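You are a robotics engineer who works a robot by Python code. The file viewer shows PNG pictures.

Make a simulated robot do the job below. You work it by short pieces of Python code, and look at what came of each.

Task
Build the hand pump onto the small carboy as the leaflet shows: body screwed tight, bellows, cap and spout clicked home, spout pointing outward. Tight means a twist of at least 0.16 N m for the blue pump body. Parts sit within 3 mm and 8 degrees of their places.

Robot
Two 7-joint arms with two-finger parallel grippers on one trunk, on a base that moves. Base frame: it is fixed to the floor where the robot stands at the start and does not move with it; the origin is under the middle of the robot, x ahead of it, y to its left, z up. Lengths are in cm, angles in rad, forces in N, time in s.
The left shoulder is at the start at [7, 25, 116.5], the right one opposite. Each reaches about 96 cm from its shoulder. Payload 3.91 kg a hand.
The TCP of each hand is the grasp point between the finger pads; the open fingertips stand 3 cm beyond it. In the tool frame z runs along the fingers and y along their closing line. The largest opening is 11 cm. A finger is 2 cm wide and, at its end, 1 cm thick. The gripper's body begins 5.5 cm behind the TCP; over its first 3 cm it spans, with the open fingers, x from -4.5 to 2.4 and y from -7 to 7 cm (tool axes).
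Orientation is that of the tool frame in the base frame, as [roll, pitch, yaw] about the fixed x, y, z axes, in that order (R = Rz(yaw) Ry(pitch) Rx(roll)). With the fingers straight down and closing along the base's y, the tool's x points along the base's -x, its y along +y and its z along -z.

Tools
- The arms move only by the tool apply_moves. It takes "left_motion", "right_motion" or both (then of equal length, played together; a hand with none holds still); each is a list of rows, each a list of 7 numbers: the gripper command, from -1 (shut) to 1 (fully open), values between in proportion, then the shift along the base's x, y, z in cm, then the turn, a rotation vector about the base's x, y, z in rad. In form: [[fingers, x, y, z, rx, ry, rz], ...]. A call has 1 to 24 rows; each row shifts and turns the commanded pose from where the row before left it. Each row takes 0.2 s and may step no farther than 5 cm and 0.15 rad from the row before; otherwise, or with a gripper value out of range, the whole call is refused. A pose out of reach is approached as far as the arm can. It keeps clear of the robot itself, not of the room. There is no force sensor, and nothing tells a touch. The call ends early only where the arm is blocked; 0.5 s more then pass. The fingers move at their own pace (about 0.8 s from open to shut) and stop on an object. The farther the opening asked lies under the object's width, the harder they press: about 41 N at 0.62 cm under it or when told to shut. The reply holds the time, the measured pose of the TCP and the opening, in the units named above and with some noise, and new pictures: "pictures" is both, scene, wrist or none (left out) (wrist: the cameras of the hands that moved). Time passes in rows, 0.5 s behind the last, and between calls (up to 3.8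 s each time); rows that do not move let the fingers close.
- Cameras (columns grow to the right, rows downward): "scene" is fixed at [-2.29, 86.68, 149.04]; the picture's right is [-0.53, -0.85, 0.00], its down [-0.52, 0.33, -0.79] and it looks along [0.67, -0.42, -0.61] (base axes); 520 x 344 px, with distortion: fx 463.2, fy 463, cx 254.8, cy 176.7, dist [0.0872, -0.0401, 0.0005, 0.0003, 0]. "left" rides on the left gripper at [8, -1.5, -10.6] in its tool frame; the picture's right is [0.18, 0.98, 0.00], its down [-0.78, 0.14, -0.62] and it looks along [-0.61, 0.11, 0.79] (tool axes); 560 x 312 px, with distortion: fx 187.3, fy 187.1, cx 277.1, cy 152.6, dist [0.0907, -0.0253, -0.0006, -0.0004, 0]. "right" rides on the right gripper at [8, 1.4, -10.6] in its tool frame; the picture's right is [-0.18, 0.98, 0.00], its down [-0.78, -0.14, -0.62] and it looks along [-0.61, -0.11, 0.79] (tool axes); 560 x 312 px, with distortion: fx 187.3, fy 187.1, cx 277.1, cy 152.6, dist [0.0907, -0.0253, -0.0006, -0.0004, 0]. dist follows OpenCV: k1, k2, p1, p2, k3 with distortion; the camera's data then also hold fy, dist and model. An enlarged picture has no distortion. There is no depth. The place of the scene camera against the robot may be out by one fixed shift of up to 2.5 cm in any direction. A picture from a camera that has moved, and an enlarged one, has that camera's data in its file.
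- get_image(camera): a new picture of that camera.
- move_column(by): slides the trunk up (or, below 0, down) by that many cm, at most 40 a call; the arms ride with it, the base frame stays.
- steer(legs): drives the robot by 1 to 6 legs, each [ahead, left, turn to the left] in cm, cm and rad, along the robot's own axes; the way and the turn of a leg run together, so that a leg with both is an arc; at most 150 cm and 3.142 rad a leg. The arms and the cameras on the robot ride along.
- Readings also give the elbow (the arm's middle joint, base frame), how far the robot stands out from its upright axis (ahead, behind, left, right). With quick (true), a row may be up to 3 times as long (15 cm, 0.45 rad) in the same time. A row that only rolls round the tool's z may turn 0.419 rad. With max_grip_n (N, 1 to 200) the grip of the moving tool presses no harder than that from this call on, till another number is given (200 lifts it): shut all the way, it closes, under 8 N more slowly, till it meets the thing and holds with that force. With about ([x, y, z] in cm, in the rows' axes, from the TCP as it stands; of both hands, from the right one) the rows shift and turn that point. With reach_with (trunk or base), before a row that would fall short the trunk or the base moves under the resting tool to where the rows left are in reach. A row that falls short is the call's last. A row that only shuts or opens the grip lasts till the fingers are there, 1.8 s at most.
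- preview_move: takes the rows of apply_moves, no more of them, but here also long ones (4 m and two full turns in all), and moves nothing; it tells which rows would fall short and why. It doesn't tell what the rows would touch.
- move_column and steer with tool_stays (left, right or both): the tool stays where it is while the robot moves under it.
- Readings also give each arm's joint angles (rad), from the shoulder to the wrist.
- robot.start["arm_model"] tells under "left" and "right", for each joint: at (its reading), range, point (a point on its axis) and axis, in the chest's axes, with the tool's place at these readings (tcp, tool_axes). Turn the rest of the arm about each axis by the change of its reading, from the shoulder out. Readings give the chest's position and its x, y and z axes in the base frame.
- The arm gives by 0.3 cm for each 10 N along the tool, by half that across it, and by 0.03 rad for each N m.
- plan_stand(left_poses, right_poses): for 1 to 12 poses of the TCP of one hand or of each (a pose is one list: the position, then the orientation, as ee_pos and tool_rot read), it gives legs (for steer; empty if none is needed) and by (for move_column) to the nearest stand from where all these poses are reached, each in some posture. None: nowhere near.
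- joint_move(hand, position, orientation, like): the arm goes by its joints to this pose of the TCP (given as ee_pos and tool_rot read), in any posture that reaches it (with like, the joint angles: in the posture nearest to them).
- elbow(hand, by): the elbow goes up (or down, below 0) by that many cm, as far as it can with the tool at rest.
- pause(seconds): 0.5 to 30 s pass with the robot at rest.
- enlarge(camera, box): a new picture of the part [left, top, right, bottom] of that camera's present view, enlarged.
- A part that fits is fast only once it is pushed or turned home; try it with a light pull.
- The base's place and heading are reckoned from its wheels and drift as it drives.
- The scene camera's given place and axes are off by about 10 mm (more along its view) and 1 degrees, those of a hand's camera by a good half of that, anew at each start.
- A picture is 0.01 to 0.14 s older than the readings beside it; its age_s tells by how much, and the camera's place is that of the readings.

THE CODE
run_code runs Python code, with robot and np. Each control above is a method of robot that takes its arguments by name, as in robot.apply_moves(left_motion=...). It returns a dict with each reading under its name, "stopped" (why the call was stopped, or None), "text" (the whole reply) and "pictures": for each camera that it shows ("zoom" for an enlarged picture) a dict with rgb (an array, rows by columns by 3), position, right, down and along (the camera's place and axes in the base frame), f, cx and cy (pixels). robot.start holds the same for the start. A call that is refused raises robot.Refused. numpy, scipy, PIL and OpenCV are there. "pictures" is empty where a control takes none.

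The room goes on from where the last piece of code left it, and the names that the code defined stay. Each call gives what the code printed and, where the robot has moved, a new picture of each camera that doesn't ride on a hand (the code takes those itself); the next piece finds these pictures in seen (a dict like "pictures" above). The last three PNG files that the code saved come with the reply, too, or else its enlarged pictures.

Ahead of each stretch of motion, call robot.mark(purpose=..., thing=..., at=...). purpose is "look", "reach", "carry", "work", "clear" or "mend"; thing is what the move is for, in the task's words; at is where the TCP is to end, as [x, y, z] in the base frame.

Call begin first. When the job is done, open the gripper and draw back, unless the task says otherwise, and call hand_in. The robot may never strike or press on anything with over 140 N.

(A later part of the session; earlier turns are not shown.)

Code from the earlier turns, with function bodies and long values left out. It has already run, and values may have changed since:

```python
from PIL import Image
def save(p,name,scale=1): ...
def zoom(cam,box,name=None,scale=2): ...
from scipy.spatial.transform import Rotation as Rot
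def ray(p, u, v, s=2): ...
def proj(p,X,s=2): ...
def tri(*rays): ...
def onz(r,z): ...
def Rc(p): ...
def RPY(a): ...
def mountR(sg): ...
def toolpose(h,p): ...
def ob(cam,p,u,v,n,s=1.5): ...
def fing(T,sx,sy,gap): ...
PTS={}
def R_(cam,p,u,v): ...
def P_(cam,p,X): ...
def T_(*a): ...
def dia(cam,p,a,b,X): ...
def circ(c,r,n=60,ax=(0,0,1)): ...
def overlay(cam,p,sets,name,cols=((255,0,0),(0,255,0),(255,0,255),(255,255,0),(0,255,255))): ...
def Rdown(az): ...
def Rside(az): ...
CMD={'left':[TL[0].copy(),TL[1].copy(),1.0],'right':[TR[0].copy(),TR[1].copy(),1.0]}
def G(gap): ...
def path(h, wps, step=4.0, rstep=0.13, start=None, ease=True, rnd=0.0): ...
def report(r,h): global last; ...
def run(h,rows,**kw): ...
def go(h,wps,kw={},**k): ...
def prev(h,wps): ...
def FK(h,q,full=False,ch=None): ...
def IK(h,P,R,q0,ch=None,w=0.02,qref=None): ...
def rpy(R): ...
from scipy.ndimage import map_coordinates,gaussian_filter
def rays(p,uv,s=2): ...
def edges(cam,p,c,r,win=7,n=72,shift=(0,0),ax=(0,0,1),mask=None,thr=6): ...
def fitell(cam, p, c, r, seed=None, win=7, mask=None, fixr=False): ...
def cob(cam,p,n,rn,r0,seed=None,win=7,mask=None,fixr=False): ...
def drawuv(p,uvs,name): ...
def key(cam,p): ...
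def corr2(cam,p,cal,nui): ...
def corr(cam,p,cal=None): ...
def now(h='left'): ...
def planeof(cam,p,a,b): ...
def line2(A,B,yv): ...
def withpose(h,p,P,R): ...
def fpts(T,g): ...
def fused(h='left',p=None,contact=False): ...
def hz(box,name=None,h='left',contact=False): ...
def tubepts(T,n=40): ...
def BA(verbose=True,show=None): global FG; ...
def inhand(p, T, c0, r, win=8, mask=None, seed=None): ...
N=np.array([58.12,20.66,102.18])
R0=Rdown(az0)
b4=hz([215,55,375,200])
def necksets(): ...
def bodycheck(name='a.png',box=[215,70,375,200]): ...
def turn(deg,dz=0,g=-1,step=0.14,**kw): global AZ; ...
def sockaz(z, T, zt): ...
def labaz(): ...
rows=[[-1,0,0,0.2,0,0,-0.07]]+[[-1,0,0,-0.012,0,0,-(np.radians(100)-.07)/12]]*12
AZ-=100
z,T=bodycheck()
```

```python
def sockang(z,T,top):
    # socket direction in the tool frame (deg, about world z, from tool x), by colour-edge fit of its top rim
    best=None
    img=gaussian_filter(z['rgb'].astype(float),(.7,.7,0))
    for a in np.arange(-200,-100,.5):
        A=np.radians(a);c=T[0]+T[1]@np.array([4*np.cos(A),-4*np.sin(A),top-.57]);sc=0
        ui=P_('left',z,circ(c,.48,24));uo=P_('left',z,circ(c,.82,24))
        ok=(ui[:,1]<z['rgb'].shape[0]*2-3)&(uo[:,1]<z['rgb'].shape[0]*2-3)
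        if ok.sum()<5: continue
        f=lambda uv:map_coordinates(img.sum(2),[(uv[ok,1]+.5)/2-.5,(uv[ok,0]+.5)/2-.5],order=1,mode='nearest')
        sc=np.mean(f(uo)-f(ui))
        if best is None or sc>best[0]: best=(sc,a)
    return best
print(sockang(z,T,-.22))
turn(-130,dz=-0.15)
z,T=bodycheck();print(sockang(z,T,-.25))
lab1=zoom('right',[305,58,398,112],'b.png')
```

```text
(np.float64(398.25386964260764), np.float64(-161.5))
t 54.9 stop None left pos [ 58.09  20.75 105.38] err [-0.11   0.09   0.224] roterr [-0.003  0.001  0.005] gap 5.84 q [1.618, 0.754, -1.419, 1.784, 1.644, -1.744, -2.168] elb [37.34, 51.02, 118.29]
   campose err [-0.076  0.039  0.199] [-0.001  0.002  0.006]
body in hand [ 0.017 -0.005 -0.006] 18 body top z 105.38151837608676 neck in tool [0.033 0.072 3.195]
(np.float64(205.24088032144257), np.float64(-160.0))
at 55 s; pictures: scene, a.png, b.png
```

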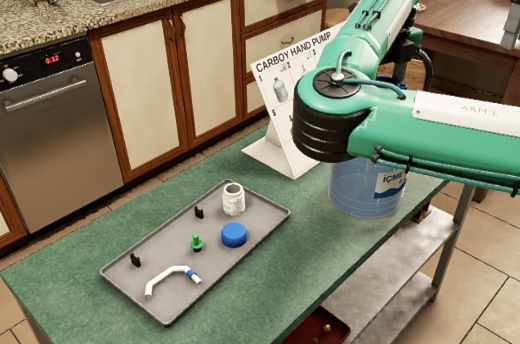

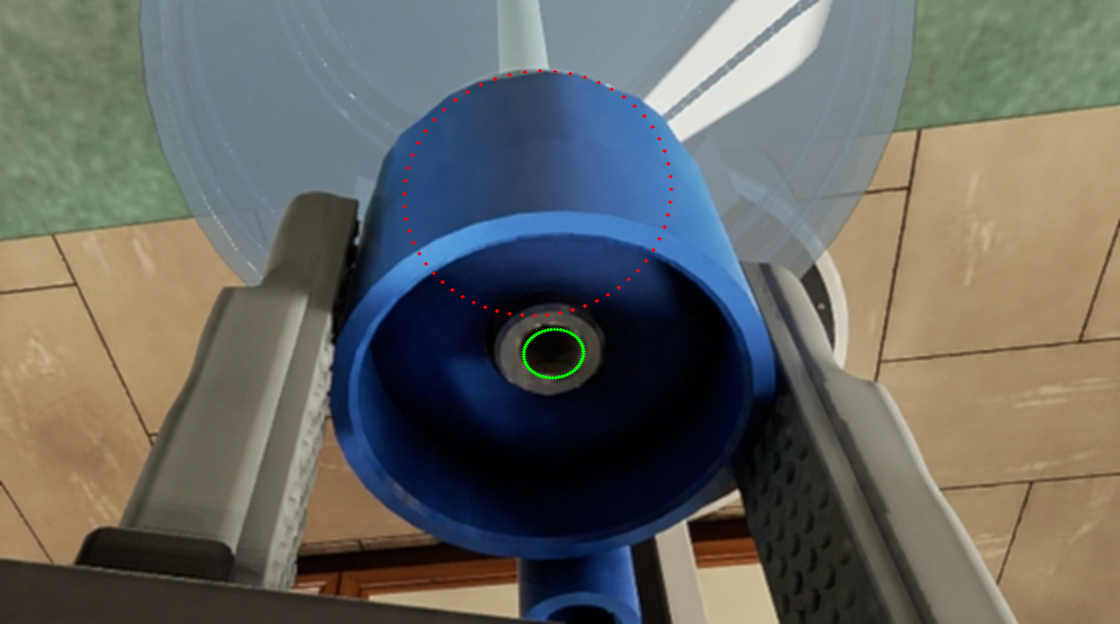

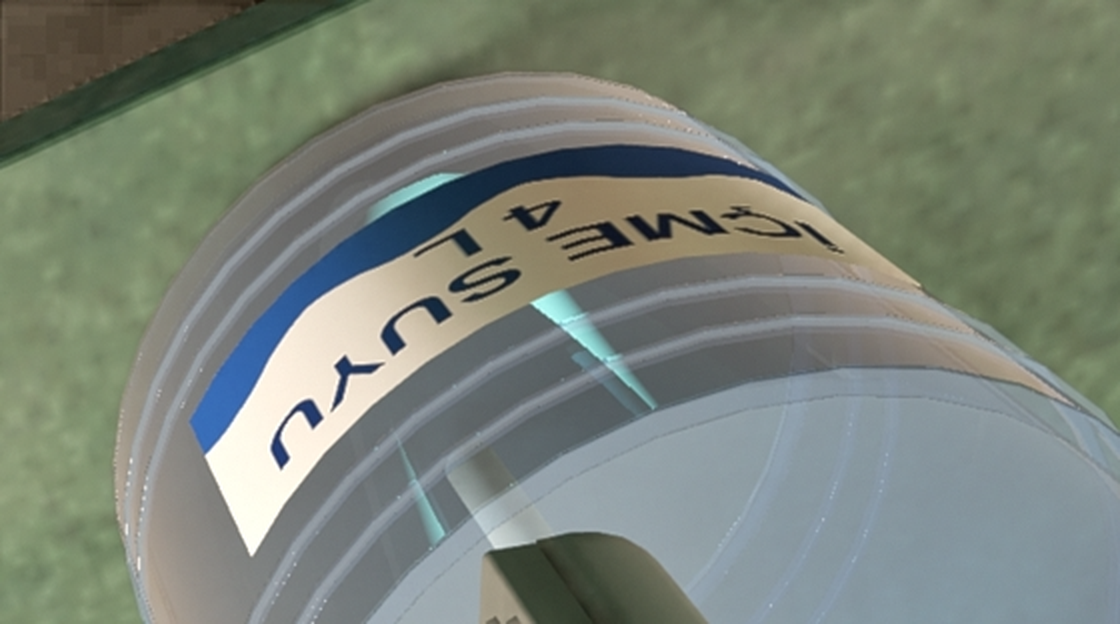

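```python
turn(-42,dz=-0.04)
z,T=bodycheck();print(sockang(z,T,-.28))
print(last['text'])
```

```text
t 56.4 stop None left pos [ 58.1   20.76 105.33] err [-0.1    0.1    0.214] roterr [-0.001  0.004  0.001] gap 5.81 q [1.609, 0.752, -1.401, 1.784, 1.639, -1.754, -2.906] elb [37.35, 50.89, 117.8]
   campose err [0.006 0.146 0.28 ] [-0.     0.004 -0.001]
body in hand [-0.202  0.089  0.167] 32 body top z 105.1769587501288 neck in tool [0.085 0.066 3.163]
(np.float64(134.52697726910236), np.float64(-162.0))
t: 56.4
left_ee_pos: [58.1, 20.76, 105.33]
left_tool_rot: [3.138, 0.002, -0.802]
left_finger_gap: 5.81
left_joint angles: [1.609, 0.752, -1.401, 1.784, 1.639, -1.754, -2.906]
left_elbow: [37.35, 50.89, 117.8]
right_ee_pos: [42.2, 4.36, 118.71]
right_tool_rot: [-3.139, 0.0, 3.141]
right_finger_gap: 10.99
right_joint angles: [1.688, 0.136, -1.098, 1.824, -1.318, 2.009, -1.37]
right_elbow: [46.39, -28.81, 121.71]
left joints allow a turn about the tool's z of: [0.0, -5.934]
trunk travel left (down, up): [-60.0, 34.0]
robot x, y, heading: [-0.0, 0.16, 0.001]
stands out: [67.3, 29.0, 58.7, 35.8]
chest position: [0.35, 0.12, 116.26]
chest axes: [[1.0, 0.0, -0.0033], [0.0, 1.0, -0.0009], [0.0033, 0.0009, 1.0]]
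at 56 s; pictures: scene, a.png
```

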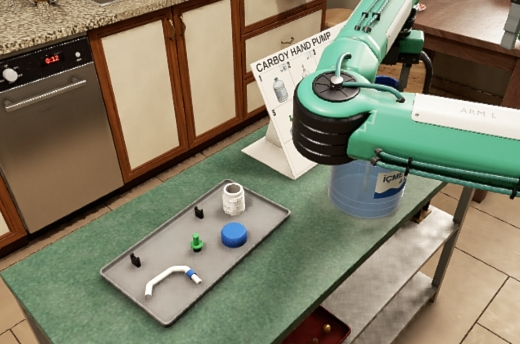

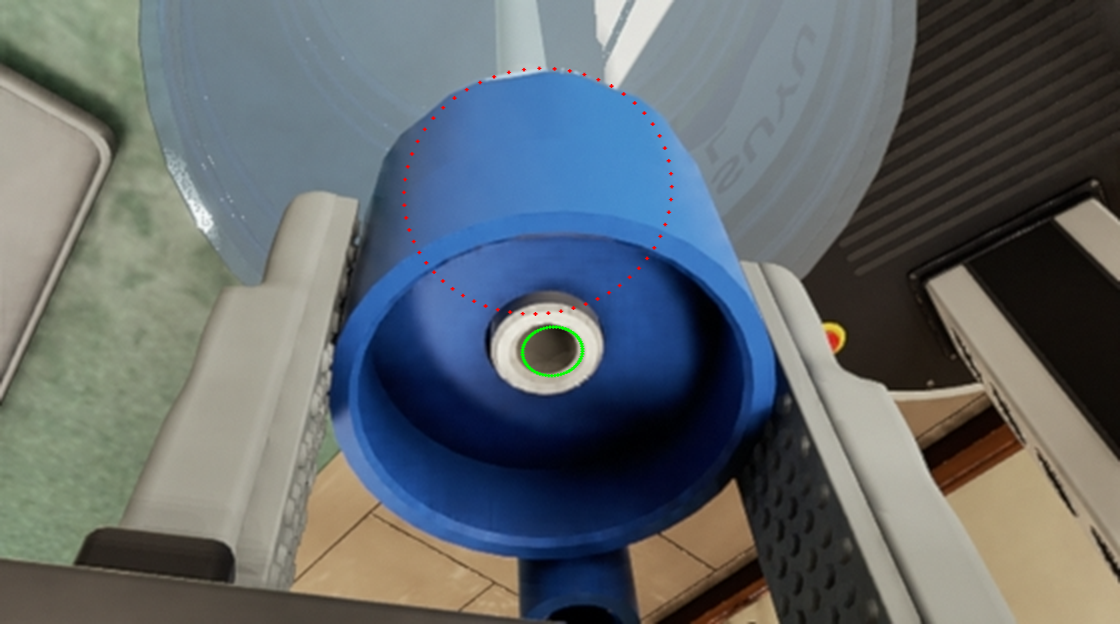

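```python
Tb4=toolpose('left',b4)
for t in (.3,.4,.5,.6,.8,1.0): print(t,P_('left',b4,Tb4[0]+Tb4[1]@[-.86,0.15,1.56+t]),P_('left',b4,Tb4[0]+Tb4[1]@[-.86,0.15,1.56]))
Image.fromarray(b4['rgb'][140:220,225:325]).resize((1000,800),Image.LANCZOS).save('a.png')
zz=hz([265,125,330,175],contact=True);T=fused(contact=True)
Image.fromarray((np.clip((zz['rgb']/255.)**.6,0,1)*255).astype(np.uint8)).resize((1120,624),Image.LANCZOS).save('b.png')
print(inhand(zz,T,[0,0,1.33],.86,win=8,mask=lambda a,b:True))
```

```text
0.3 [[542.051 393.239]] [[542.83  403.629]]
0.4 [[541.797 389.851]] [[542.83  403.629]]
0.5 [[541.546 386.5  ]] [[542.83  403.629]]
0.6 [[541.298 383.184]] [[542.83  403.629]]
0.8 [[540.809 376.658]] [[542.83  403.629]]
1.0 [[540.33 370.27]] [[542.83  403.629]]
(array([ 0.146, -0.045,  1.12 ]), array([ 0.003, -0.004,  1.33 ]), np.float64(0.8767202819475074), 43)
at 56 s; pictures: a.png, b.png
```

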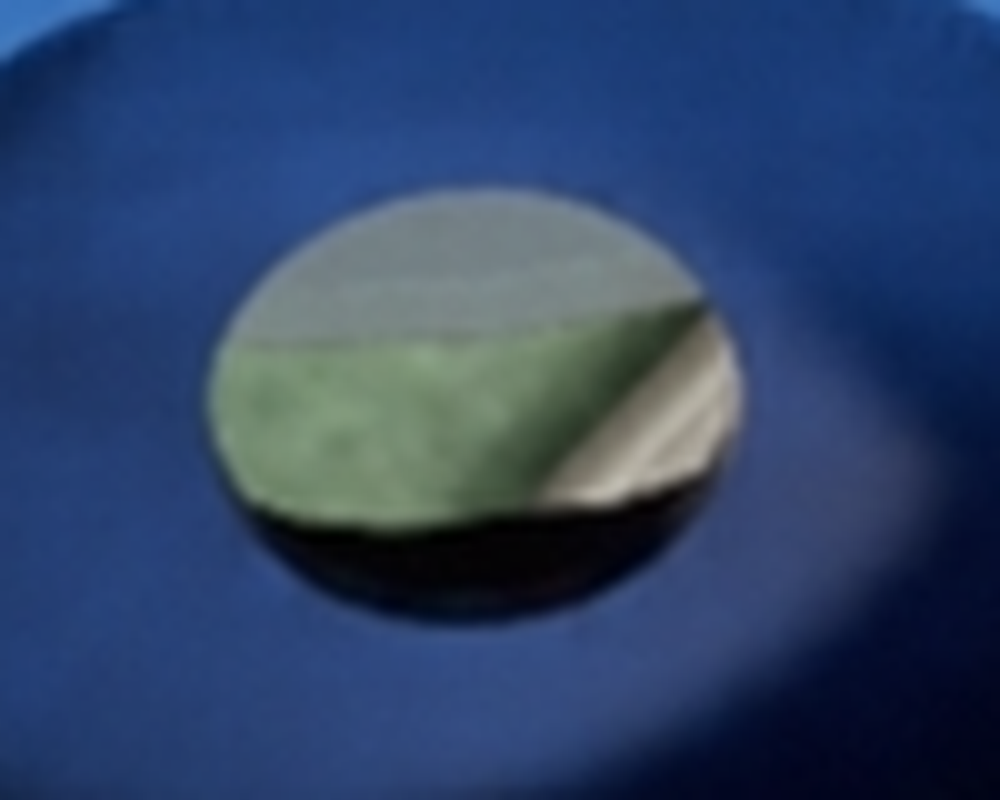

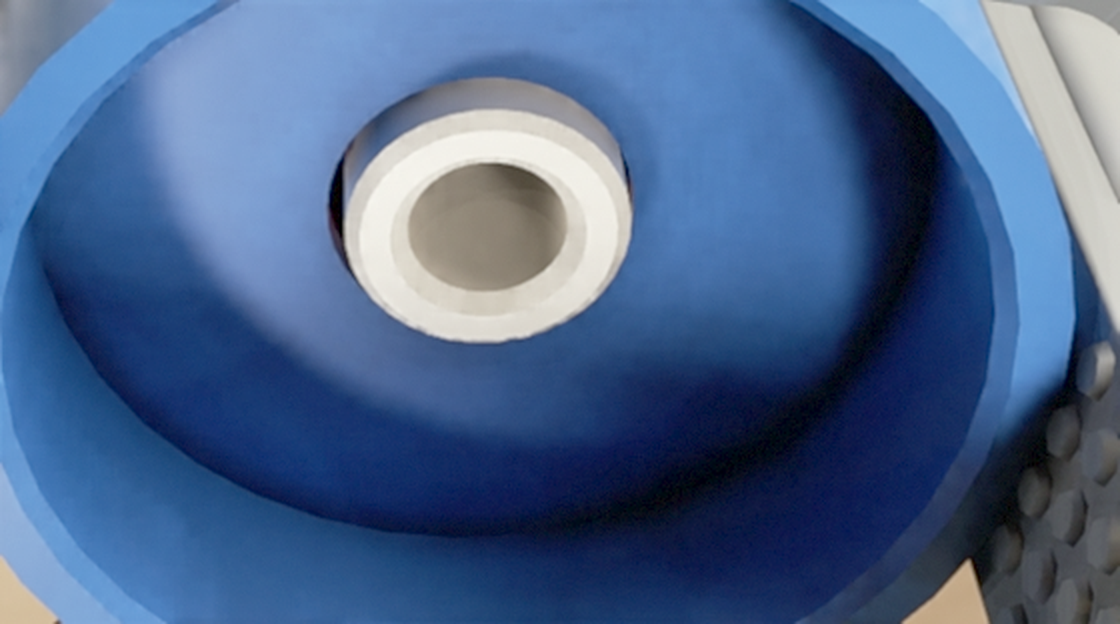

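```python
robot.mark(purpose='reach',thing='blue pump body',at=[58.12,20.66,105.5])
tot=np.radians(241);w=np.array([.4,.8]+[1]*10+[.8,.4]);a=w/w.sum()*tot
rows=[[G(8),0,0,0.2,0,0,0],[1,-0.0,-0.04,0.2,0,0,0]]
acc=-46
for x in a:
    acc+=np.degrees(x);rows.append([1 if acc<150 else G(7.2),0,0,0,0,0,float(x)])
print(a.max(),robot.preview_move(left_motion=rows)['text'])
run('left',rows);AZ+=241
z=hz([190,70,400,205]);T=fused()
print(inhand(z,T,[0,0,-.1],2.951));overlay('left',z,[circ([N[0],N[1],105.6],2.95),circ([N[0]+4*np.cos(np.radians(153)),N[1]+4*np.sin(np.radians(153)),106.17],.95)],'a.png')
```

```text
0.33921318526663985 every row is in reach
t 60.0 stop None left pos [ 58.17  20.61 105.41] err [-0.03  -0.01  -0.106] roterr [-0.001  0.002  0.005] gap 9.21 q [1.682, 0.757, -1.499, 1.784, 1.679, -1.698, 1.302] elb [37.0, 51.01, 119.72]
   campose err [-0.121  0.105 -0.092] [0.    0.004 0.004]
(array([ 0.044,  0.057, -0.201]), array([-0.034,  0.081, -0.1  ]), np.float64(2.9823544976571696), 69)
at 60 s; pictures: scene, a.png
```

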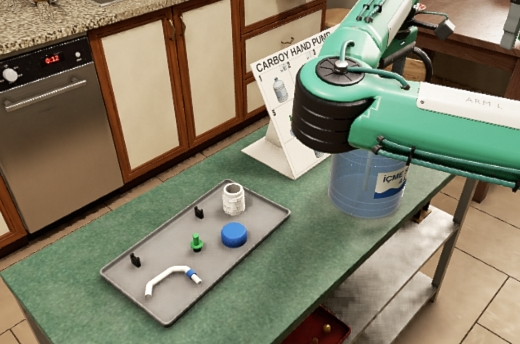

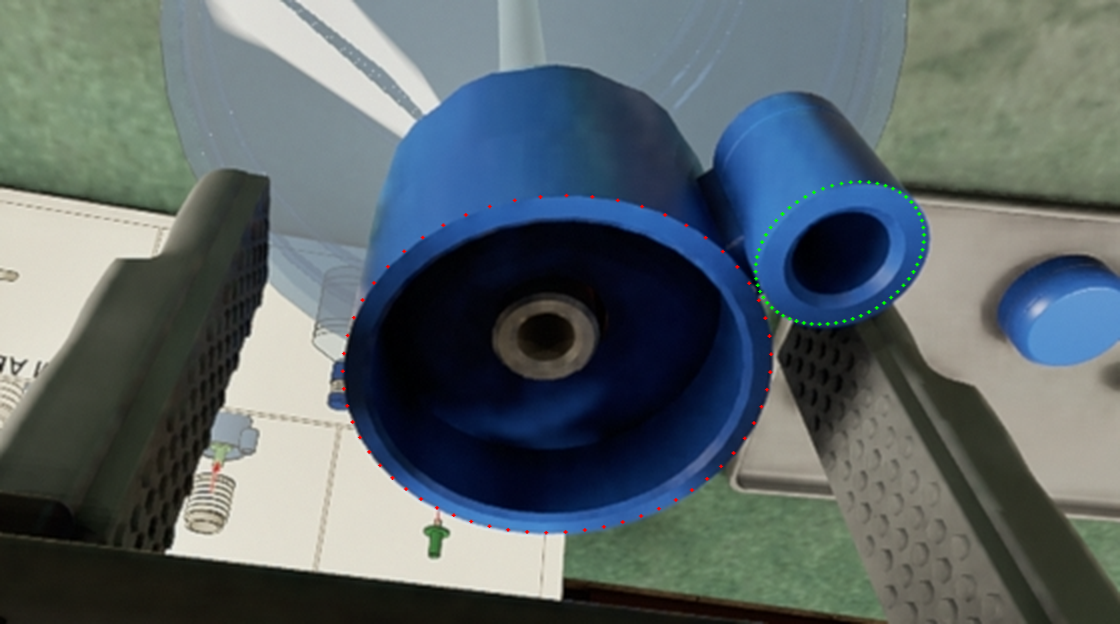

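```python
SREL=-43.
def state(name='a.png'):
    global SREL
    z=hz([190,70,400,205],contact=True);T=fused(contact=True)
    img=gaussian_filter(z['rgb'].astype(float),(.7,.7,0));best=None
    ih=inhand(z,T,[0,0,TOPZ[0]],2.951);
    for a in np.arange(SREL-12,SREL+85,.5):
        A=np.radians(a);c=T[0]+T[1]@np.array([4*np.cos(A),-4*np.sin(A),TOPZ[0]-.57])
        u0,u1,u2,u3=[P_('left',z,circ(c,r,32)) for r in(.45,.78,.88,1.05)]
        f=lambda uv:np.stack([map_coordinates(img[...,k],[(uv[:,1]+.5)/2-.5,(uv[:,0]+.5)/2-.5],order=1,mode='nearest') for k in range(3)],1)
        sc=np.mean((f(u1)-f(u0)).sum(1))+.3*np.mean(np.linalg.norm(f(u3)-f(u2),axis=1))-np.std(f(u1).sum(1))
        if best is None or sc>best[0]: best=(sc,a,c)
    SREL=best[1]
    print('AZ',AZ,'socket rel',SREL,'abs',(AZ+SREL)%360,'body',ih[0],ih[3],'top z',(T[0]+T[1]@ih[0])[2])
    overlay('left',z,[circ(best[2],.95),circ(T[0]+T[1]@[0,0,TOPZ[0]],2.95)],name);return z
TOPZ=[-.2]
run('left',[[-1,0,0,0,0,0,0]],max_grip_n=11)
state()
robot.mark(purpose='work',thing='blue pump body',at=[58.12,20.66,105.1])
turn(-80,dz=-0.32);state('b.png')
lab1=zoom('right',[305,58,398,112],'c.png')
```

```text
t 62.4 stop None left pos [ 58.15  20.65 105.4 ] err [-0.05   0.03  -0.116] roterr [0.004 0.007 0.002] gap 5.86 q [1.681, 0.756, -1.497, 1.782, 1.681, -1.703, 1.297] elb [37.23, 51.18, 119.92]
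   campose err [-0.204  0.131 -0.189] [ 0.003  0.005 -0.001]
AZ 195.0 socket rel -40.0 abs 155.0 body [ 0.032  0.012 -0.216] 62 top z 105.6020658586952
t 64.8 stop None left pos [ 58.01  20.51 105.3 ] err [-0.19  -0.11   0.104] roterr [-0.001  0.001 -0.002] gap 5.85 q [1.66, 0.757, -1.473, 1.784, 1.663, -1.71, -0.098] elb [37.34, 51.12, 119.21]
   campose err [-0.123 -0.016  0.11 ] [-0.001 -0.    -0.001]
AZ 115.0 socket rel -41.5 abs 73.5 body [ 0.035 -0.015 -0.238] 68 top z 105.53872606638998
at 65 s; pictures: scene, a.png, b.png, c.png
```

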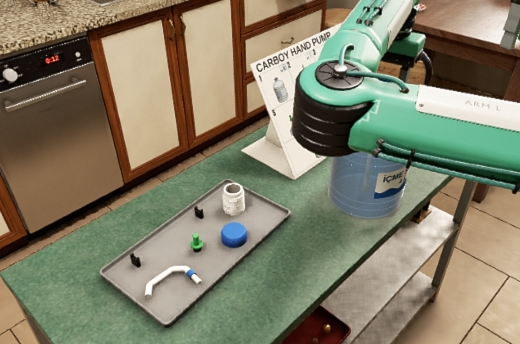

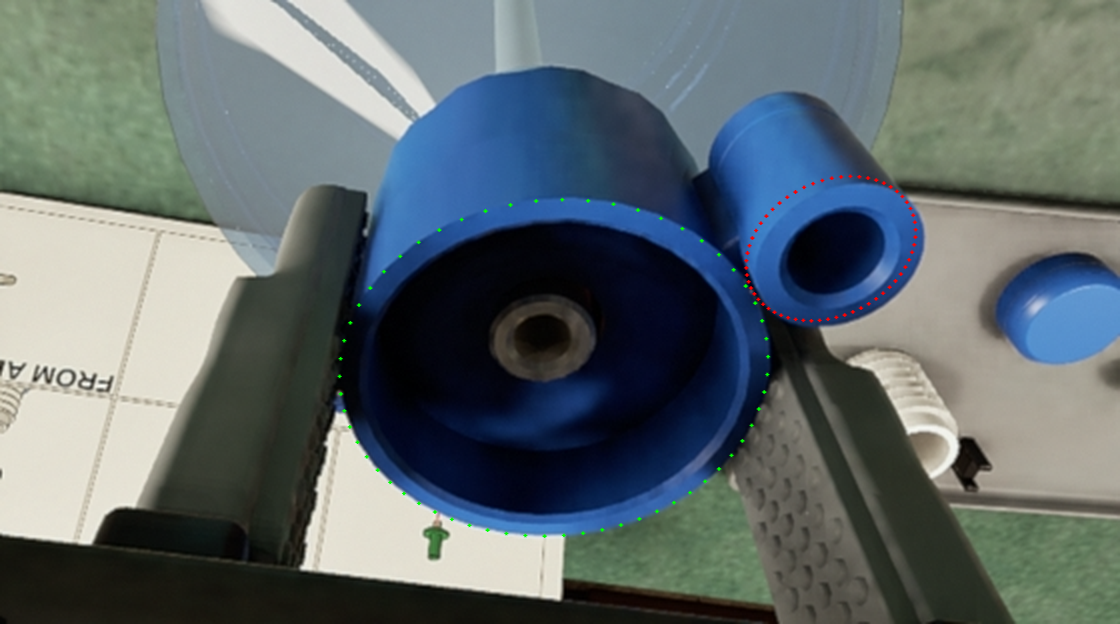

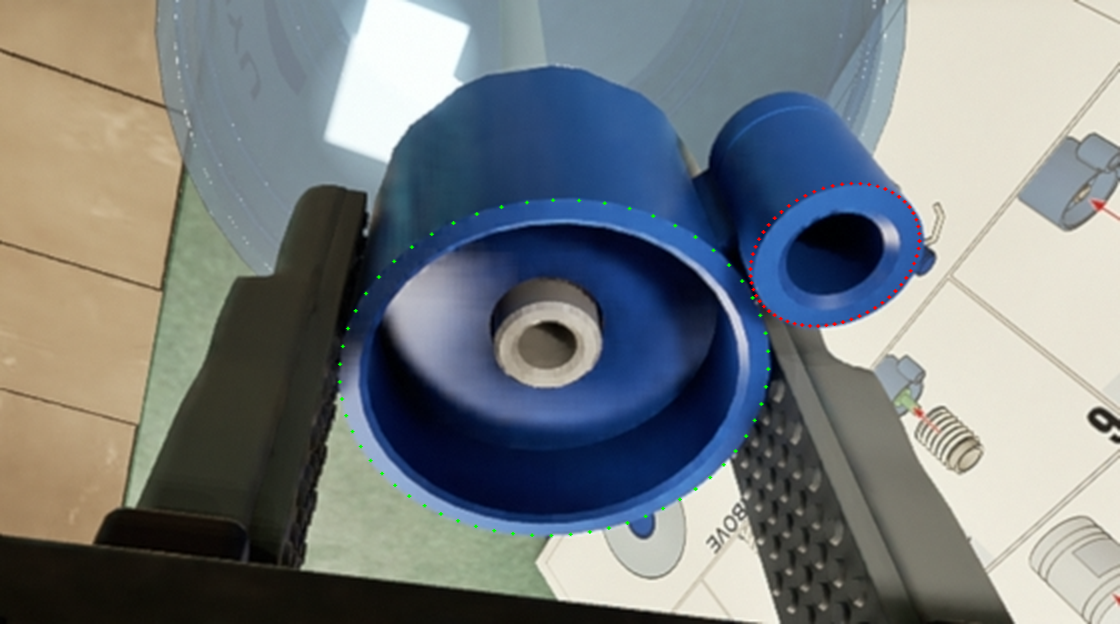

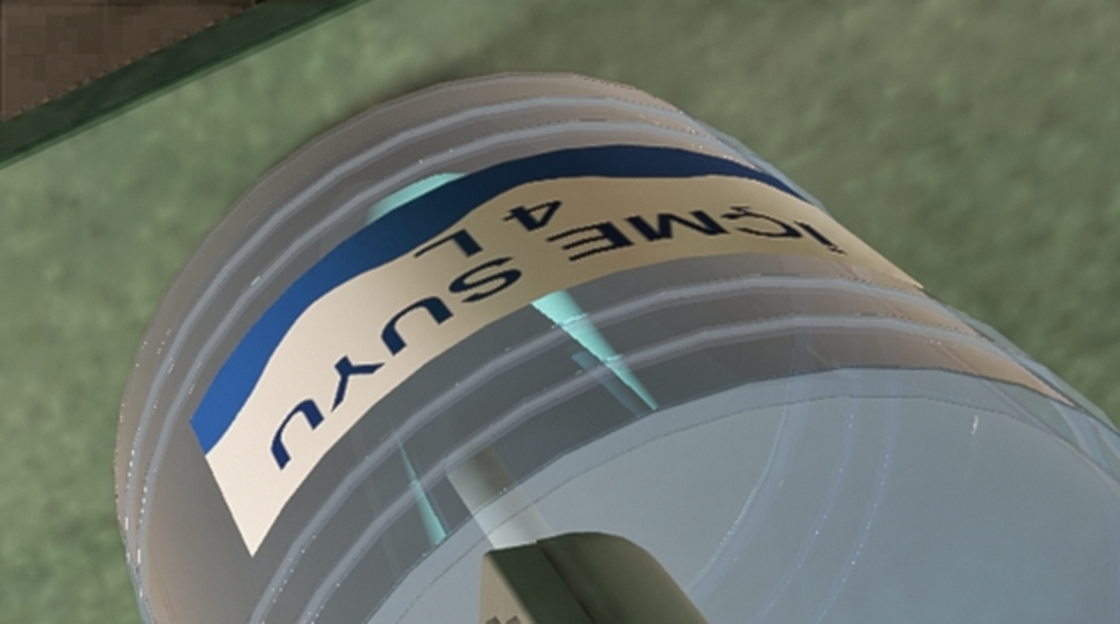

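```python
TOPZ=[-.24]
turn(-60,dz=-0.12);state('a.png')
if SREL<-37 and Rot.from_matrix(RPY(last['left_tool_rot'])@CMD['left'][1].T).as_rotvec()[2]<0.007:
    turn(-50,dz=-0.06);state('b.png')
lab1=zoom('right',[305,58,398,112],'c.png')
```

```text
t 66.7 stop None left pos [ 58.02  20.64 105.33] err [-0.18   0.02   0.254] roterr [-0.     0.003  0.002] gap 5.85 q [1.63, 0.754, -1.436, 1.784, 1.649, -1.733, -1.141] elb [37.21, 50.77, 118.36]
   campose err [-0.181 -0.035  0.14 ] [ 0.     0.002 -0.001]
AZ 55.0 socket rel -41.0 abs 14.0 body [ 0.028 -0.009 -0.235] 66 top z 105.54260986659695
t 68.4 stop None left pos [ 57.95  20.66 105.12] err [-0.25   0.04   0.104] roterr [-0.002  0.001 -0.005] gap 5.85 q [1.609, 0.756, -1.422, 1.787, 1.635, -1.733, -2.021] elb [37.33, 51.05, 118.25]
   campose err [-0.121  0.077  0.095] [-0.003  0.004 -0.006]
AZ 5.0 socket rel -42.0 abs 323.0 body [ 0.009 -0.006 -0.293] 60 top z 105.41072114947194
at 68 s; pictures: scene, a.png, b.png, c.png
```

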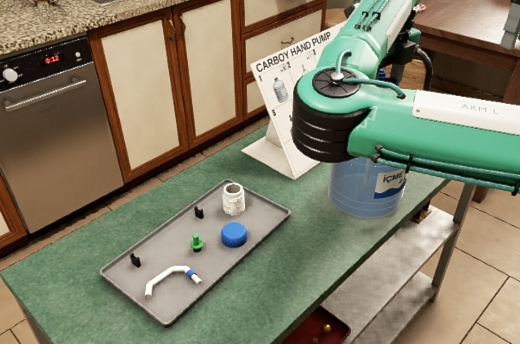

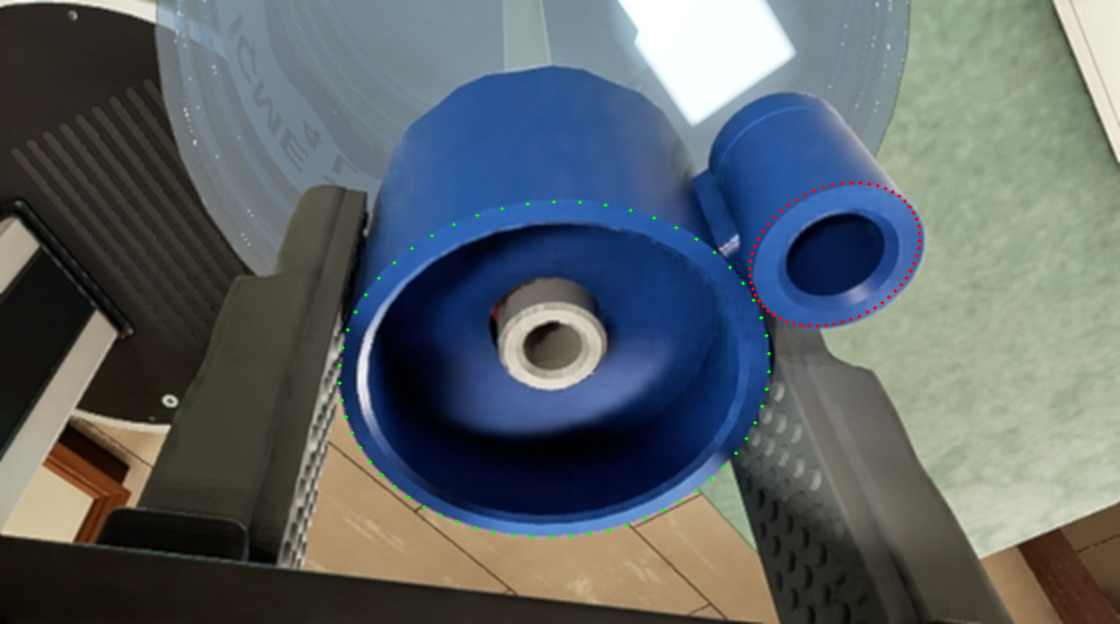

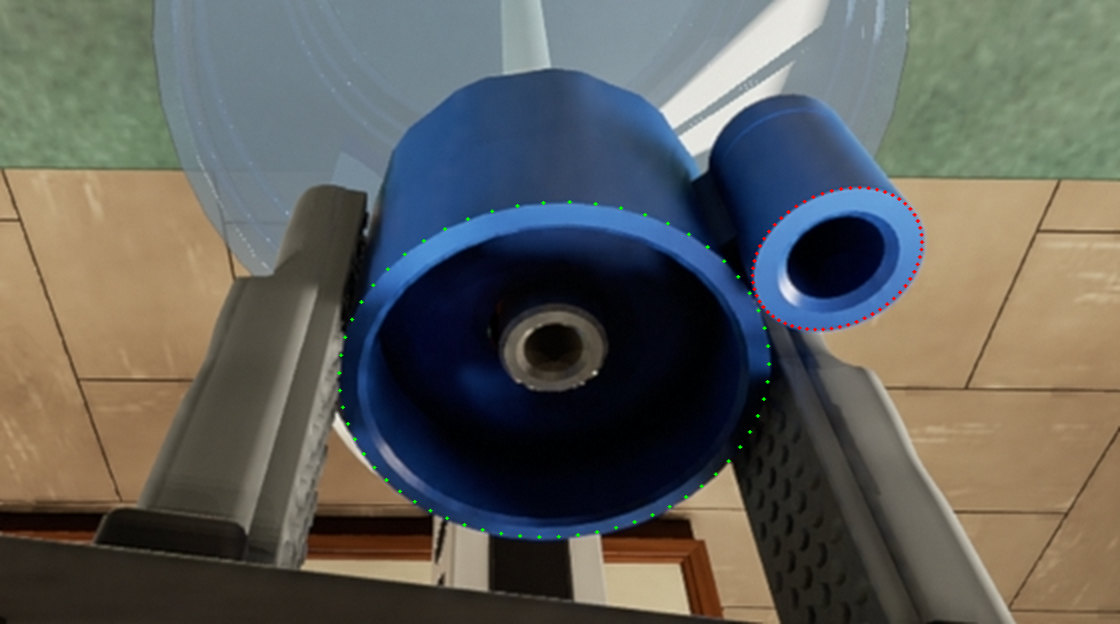

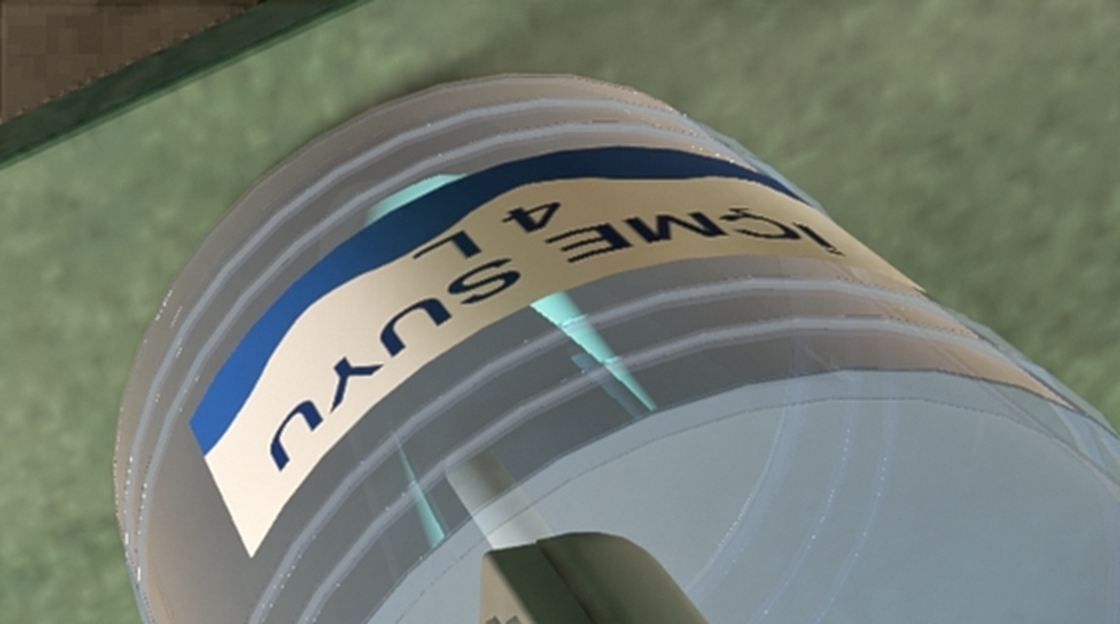

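```python
TOPZ=[-.3]
turn(-50,dz=-0.06);state('a.png')
lab1=zoom('right',[305,58,398,112],'c.png')
```

```text
t 70.2 stop None left pos [ 58.04  20.72 105.08] err [-0.16   0.1    0.124] roterr [-0.001  0.005 -0.007] gap 5.85 q [1.607, 0.752, -1.408, 1.782, 1.637, -1.747, -2.894] elb [37.59, 51.0, 117.69]
   campose err [-0.205  0.11   0.11 ] [-0.     0.004 -0.005]
AZ -45.0 socket rel -41.0 abs 274.0 body [-0.005 -0.004 -0.31 ] 60 top z 105.38739006123093
at 70 s; pictures: scene, a.png, c.png
```

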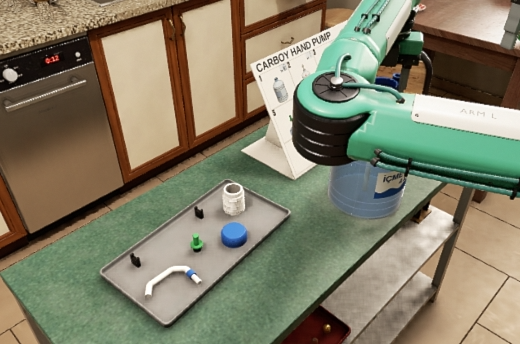

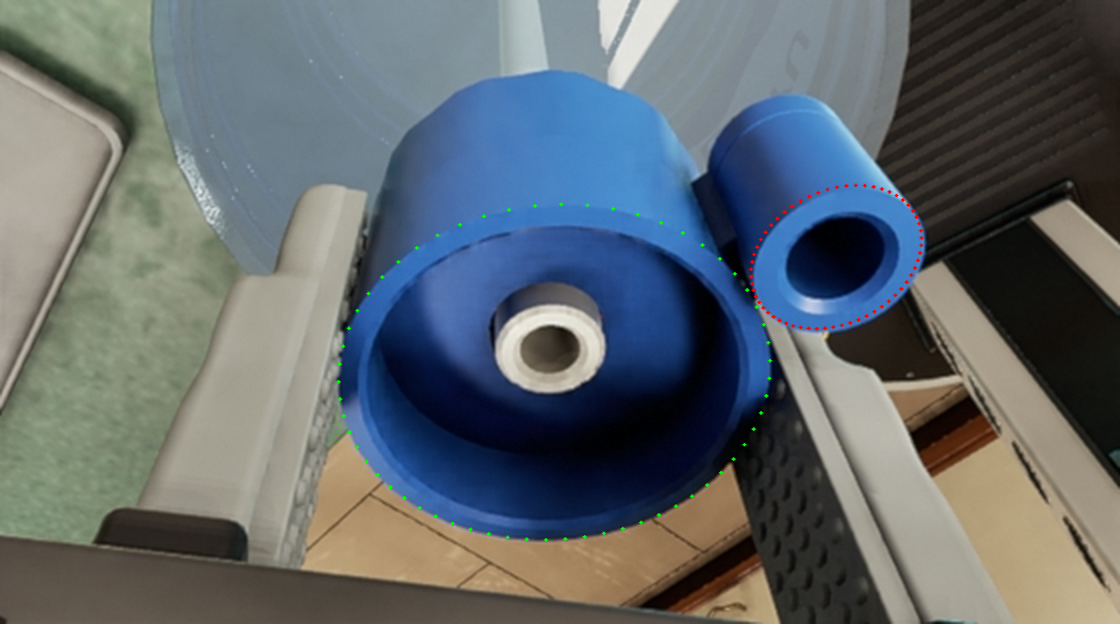

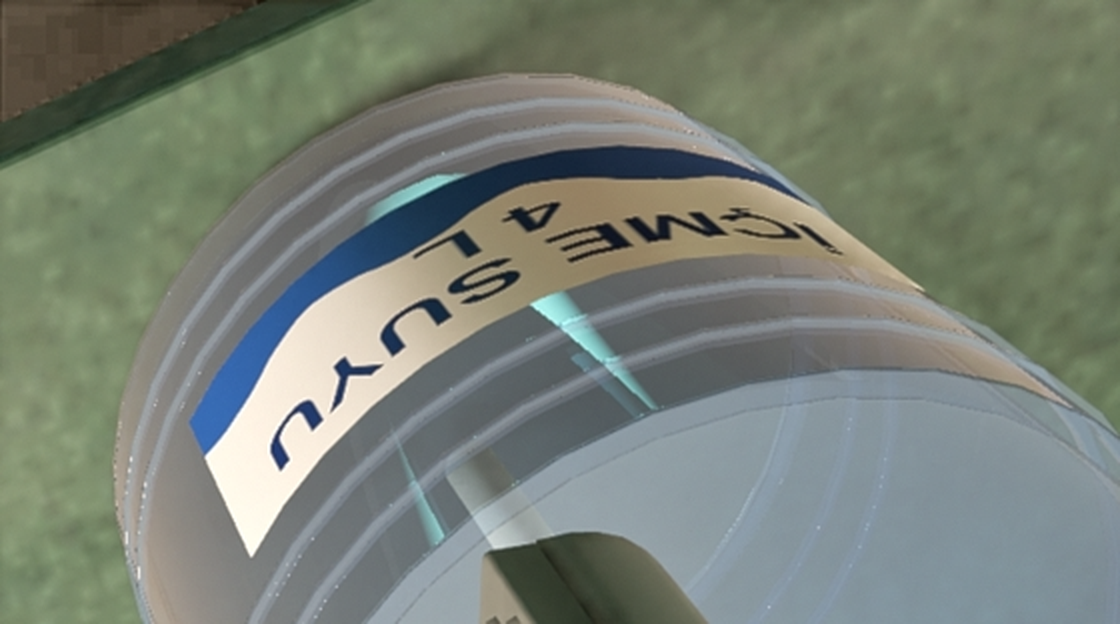

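```python
robot.mark(purpose='reach',thing='blue pump body',at=[58.12,20.66,105.3])
tot=np.radians(330);w=np.array([.4,.8]+[1]*14+[.8,.4]);a=w/w.sum()*tot
rows=[[G(8),0,0,0.35,0,0,0],[1,0,0,0,0,0,0]]
acc=-45
for x in a:
    acc+=np.degrees(x);rows.append([1 if acc<245 else G(7.0),0,0,0,0,0,float(x)])
print(a.max(),robot.preview_move(left_motion=rows)['text'])
run('left',rows);AZ+=330
SREL=-12.;TOPZ=[-.12];state('a.png');
```

```text
0.3511943007061761 every row is in reach
t 75.0 stop None left pos [ 58.19  20.72 105.22] err [-0.01   0.1   -0.086] roterr [-0.003  0.004  0.005] gap 9.15 q [1.719, 0.759, -1.553, 1.782, 1.702, -1.662, 2.868] elb [37.25, 51.14, 120.69]
   campose err [-0.069  0.039 -0.101] [-0.002  0.003  0.006]
AZ 285.0 socket rel -13.0 abs 272.0 body [-0.084  0.062 -0.105] 68 top z 105.3185234368103
at 75 s; pictures: scene, a.png
```

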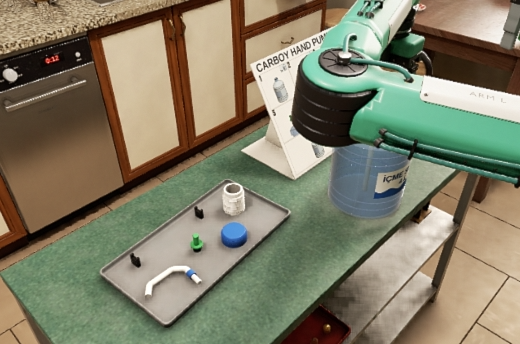

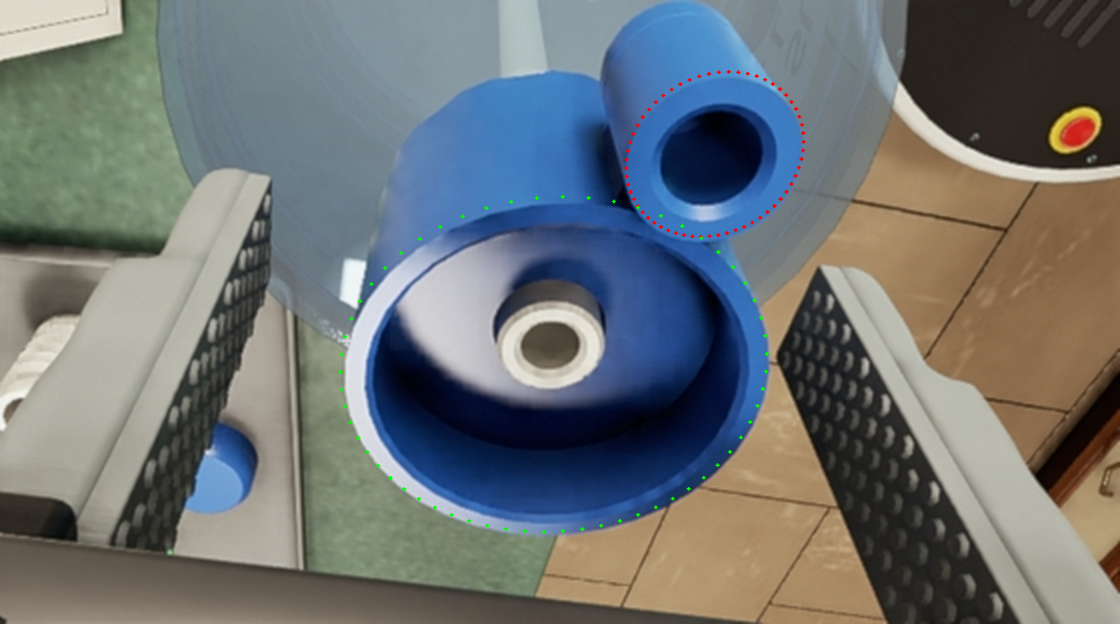

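```python
run('left',[[-1,0,0,0,0,0,0]],max_grip_n=11)
robot.mark(purpose='work',thing='blue pump body',at=[58.12,20.66,104.9])
def twist():
    p=robot.get_image(camera='left')['pictures']['left']
    return [round(float(Rot.from_matrix(R@CMD['left'][1].T).as_rotvec()[2]),4) for R in (RPY(last['left_tool_rot']),toolpose('left',p)[1])]
s0=SREL
for i in range(3):
    turn(-45,dz=-0.25 if i==0 else -0.05);TOPZ=[-.16];state('abc'[i]+'.png');tw=twist();print('twist',tw)
    if SREL>s0+4 or np.mean(tw)>0.009: break
```

```text
t 77.6 stop None left pos [ 58.09  20.57 105.25] err [-0.11  -0.05  -0.056] roterr [ 0.     0.006 -0.002] gap 5.91 q [1.726, 0.759, -1.571, 1.785, 1.703, -1.651, 2.862] elb [36.9, 51.24, 121.33]
   campose err [-0.106  0.057 -0.118] [-0.     0.003 -0.003]
t 79.3 stop None left pos [ 58.09  20.59 105.16] err [-0.11  -0.03   0.104] roterr [0.003 0.003 0.003] gap 5.91 q [1.703, 0.759, -1.541, 1.787, 1.691, -1.67, 2.086] elb [37.09, 51.14, 120.78]
   campose err [-0.143  0.066  0.045] [0.001 0.003 0.003]
AZ 240.0 socket rel -10.5 abs 229.5 body [-0.111  0.    -0.14 ] 56 top z 105.28787813272604
twist [0.0034, 0.0026]
t 80.9 stop None left pos [ 58.05  20.64 105.11] err [-0.15   0.02   0.104] roterr [-0.     0.003  0.001] gap 5.91 q [1.684, 0.757, -1.515, 1.784, 1.681, -1.686, 1.297] elb [37.03, 50.99, 120.06]
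   campose err [-0.289  0.005  0.132] [ 0.001  0.005 -0.   ]
AZ 195.0 socket rel -11.0 abs 184.0 body [-0.11   0.009 -0.136] 61 top z 105.25091663529544
twist [0.0008, -0.0004]
t 82.4 stop None left pos [ 57.91  20.63 105.08] err [-0.29   0.01   0.124] roterr [ 0.005  0.005 -0.001] gap 5.91 q [1.662, 0.756, -1.489, 1.782, 1.669, -1.703, 0.51] elb [37.43, 50.94, 119.55]
   campose err [-0.097  0.111  0.157] [ 0.003  0.006 -0.002]
AZ 150.0 socket rel -11.0 abs 139.0 body [-0.098 -0.002 -0.127] 60 top z 105.21284832453483
twist [-0.001, -0.0016]
at 82 s; pictures: scene, a.png, b.png, c.png
```

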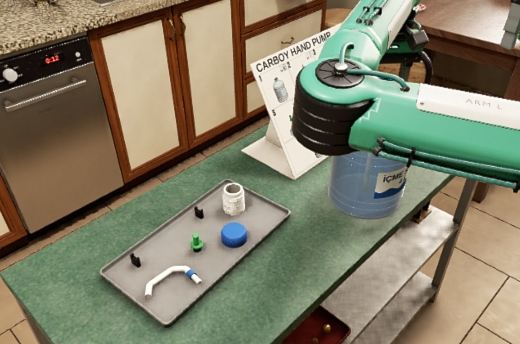

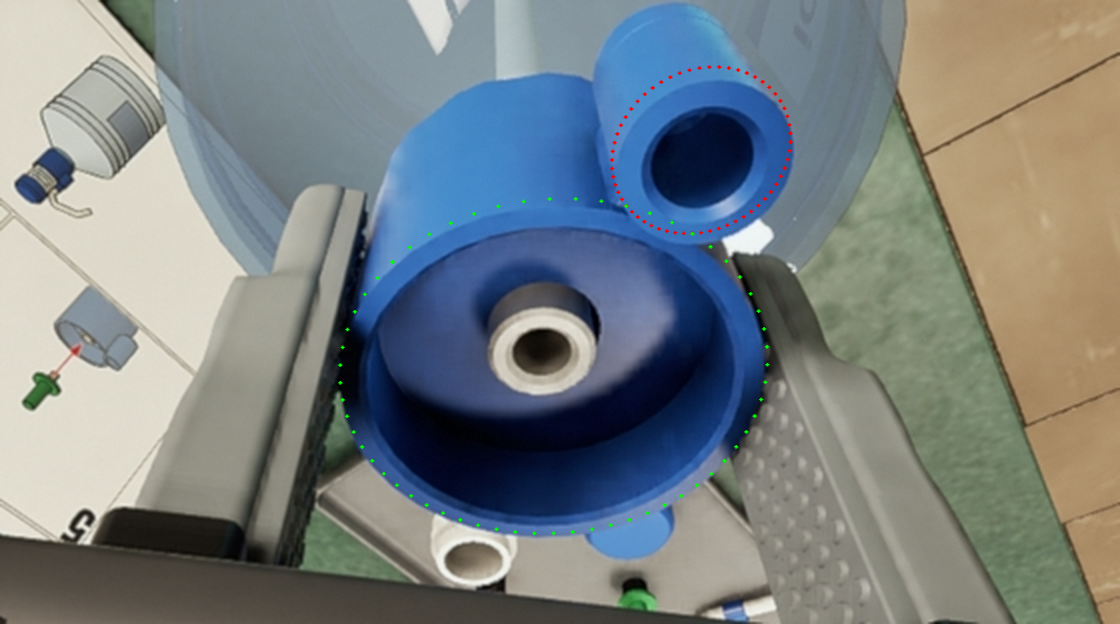

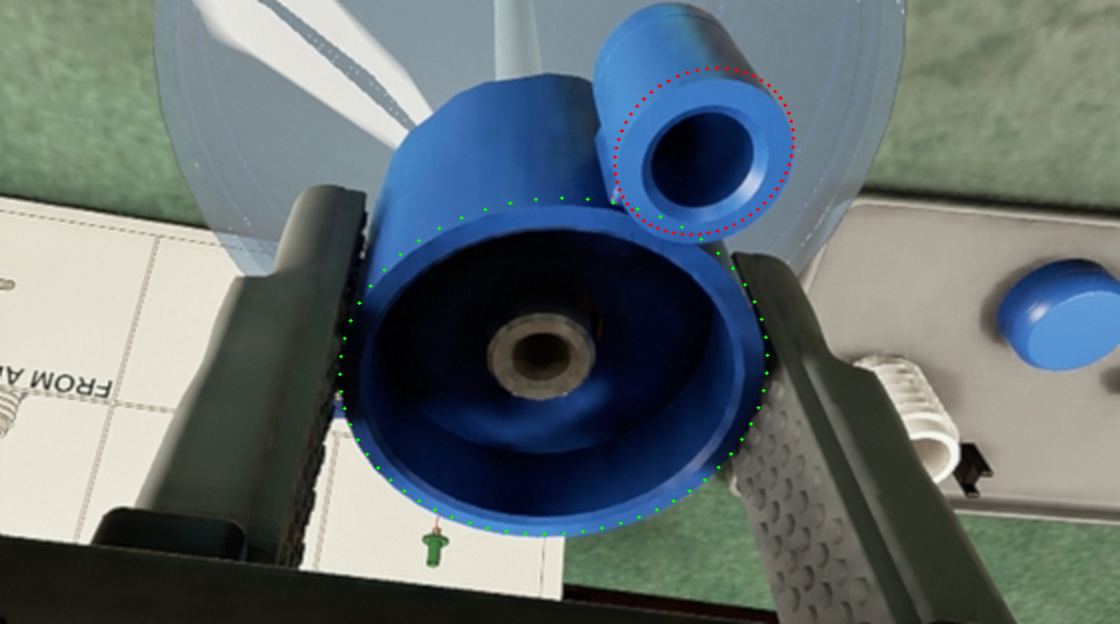

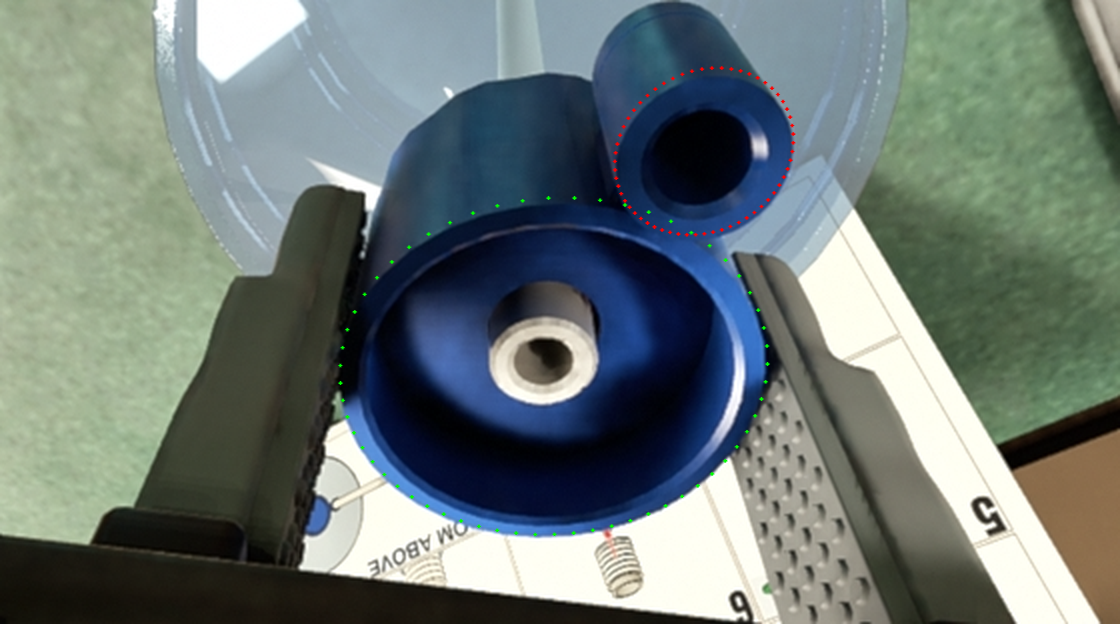

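```python
s0=SREL
for i in range(3):
    turn(-45,dz=-0.05);TOPZ=[-.14];state('abc'[i]+'.png');tw=twist();print('twist',tw)
    if SREL>s0+3 or np.mean(tw)>0.007: break
```

```text
t 84.0 stop None left pos [ 57.9   20.72 105.02] err [-0.3    0.1    0.114] roterr [0.001 0.002 0.001] gap 5.91 q [1.646, 0.757, -1.466, 1.785, 1.656, -1.714, -0.271] elb [37.31, 50.97, 119.04]
   campose err [-0.138  0.047  0.044] [0.001 0.003 0.001]
AZ 105.0 socket rel -11.5 abs 93.5 body [-0.074 -0.014 -0.174] 67 top z 105.17964341117832
twist [0.0014, 0.001]
t 85.6 stop None left pos [ 58.    20.64 104.86] err [-0.2    0.02   0.004] roterr [-0.001  0.001  0.014] gap 5.81 q [1.63, 0.759, -1.456, 1.789, 1.644, -1.714, -1.044] elb [37.14, 51.05, 118.91]
   campose err [-0.146  0.062  0.028] [-0.     0.001  0.014]
AZ 60.0 socket rel 3.5 abs 63.5 body [ 0.018 -0.063 -0.104] 27 top z 104.96910321893724
twist [0.0138, 0.0143]
at 86 s; pictures: scene, a.png, b.png
```

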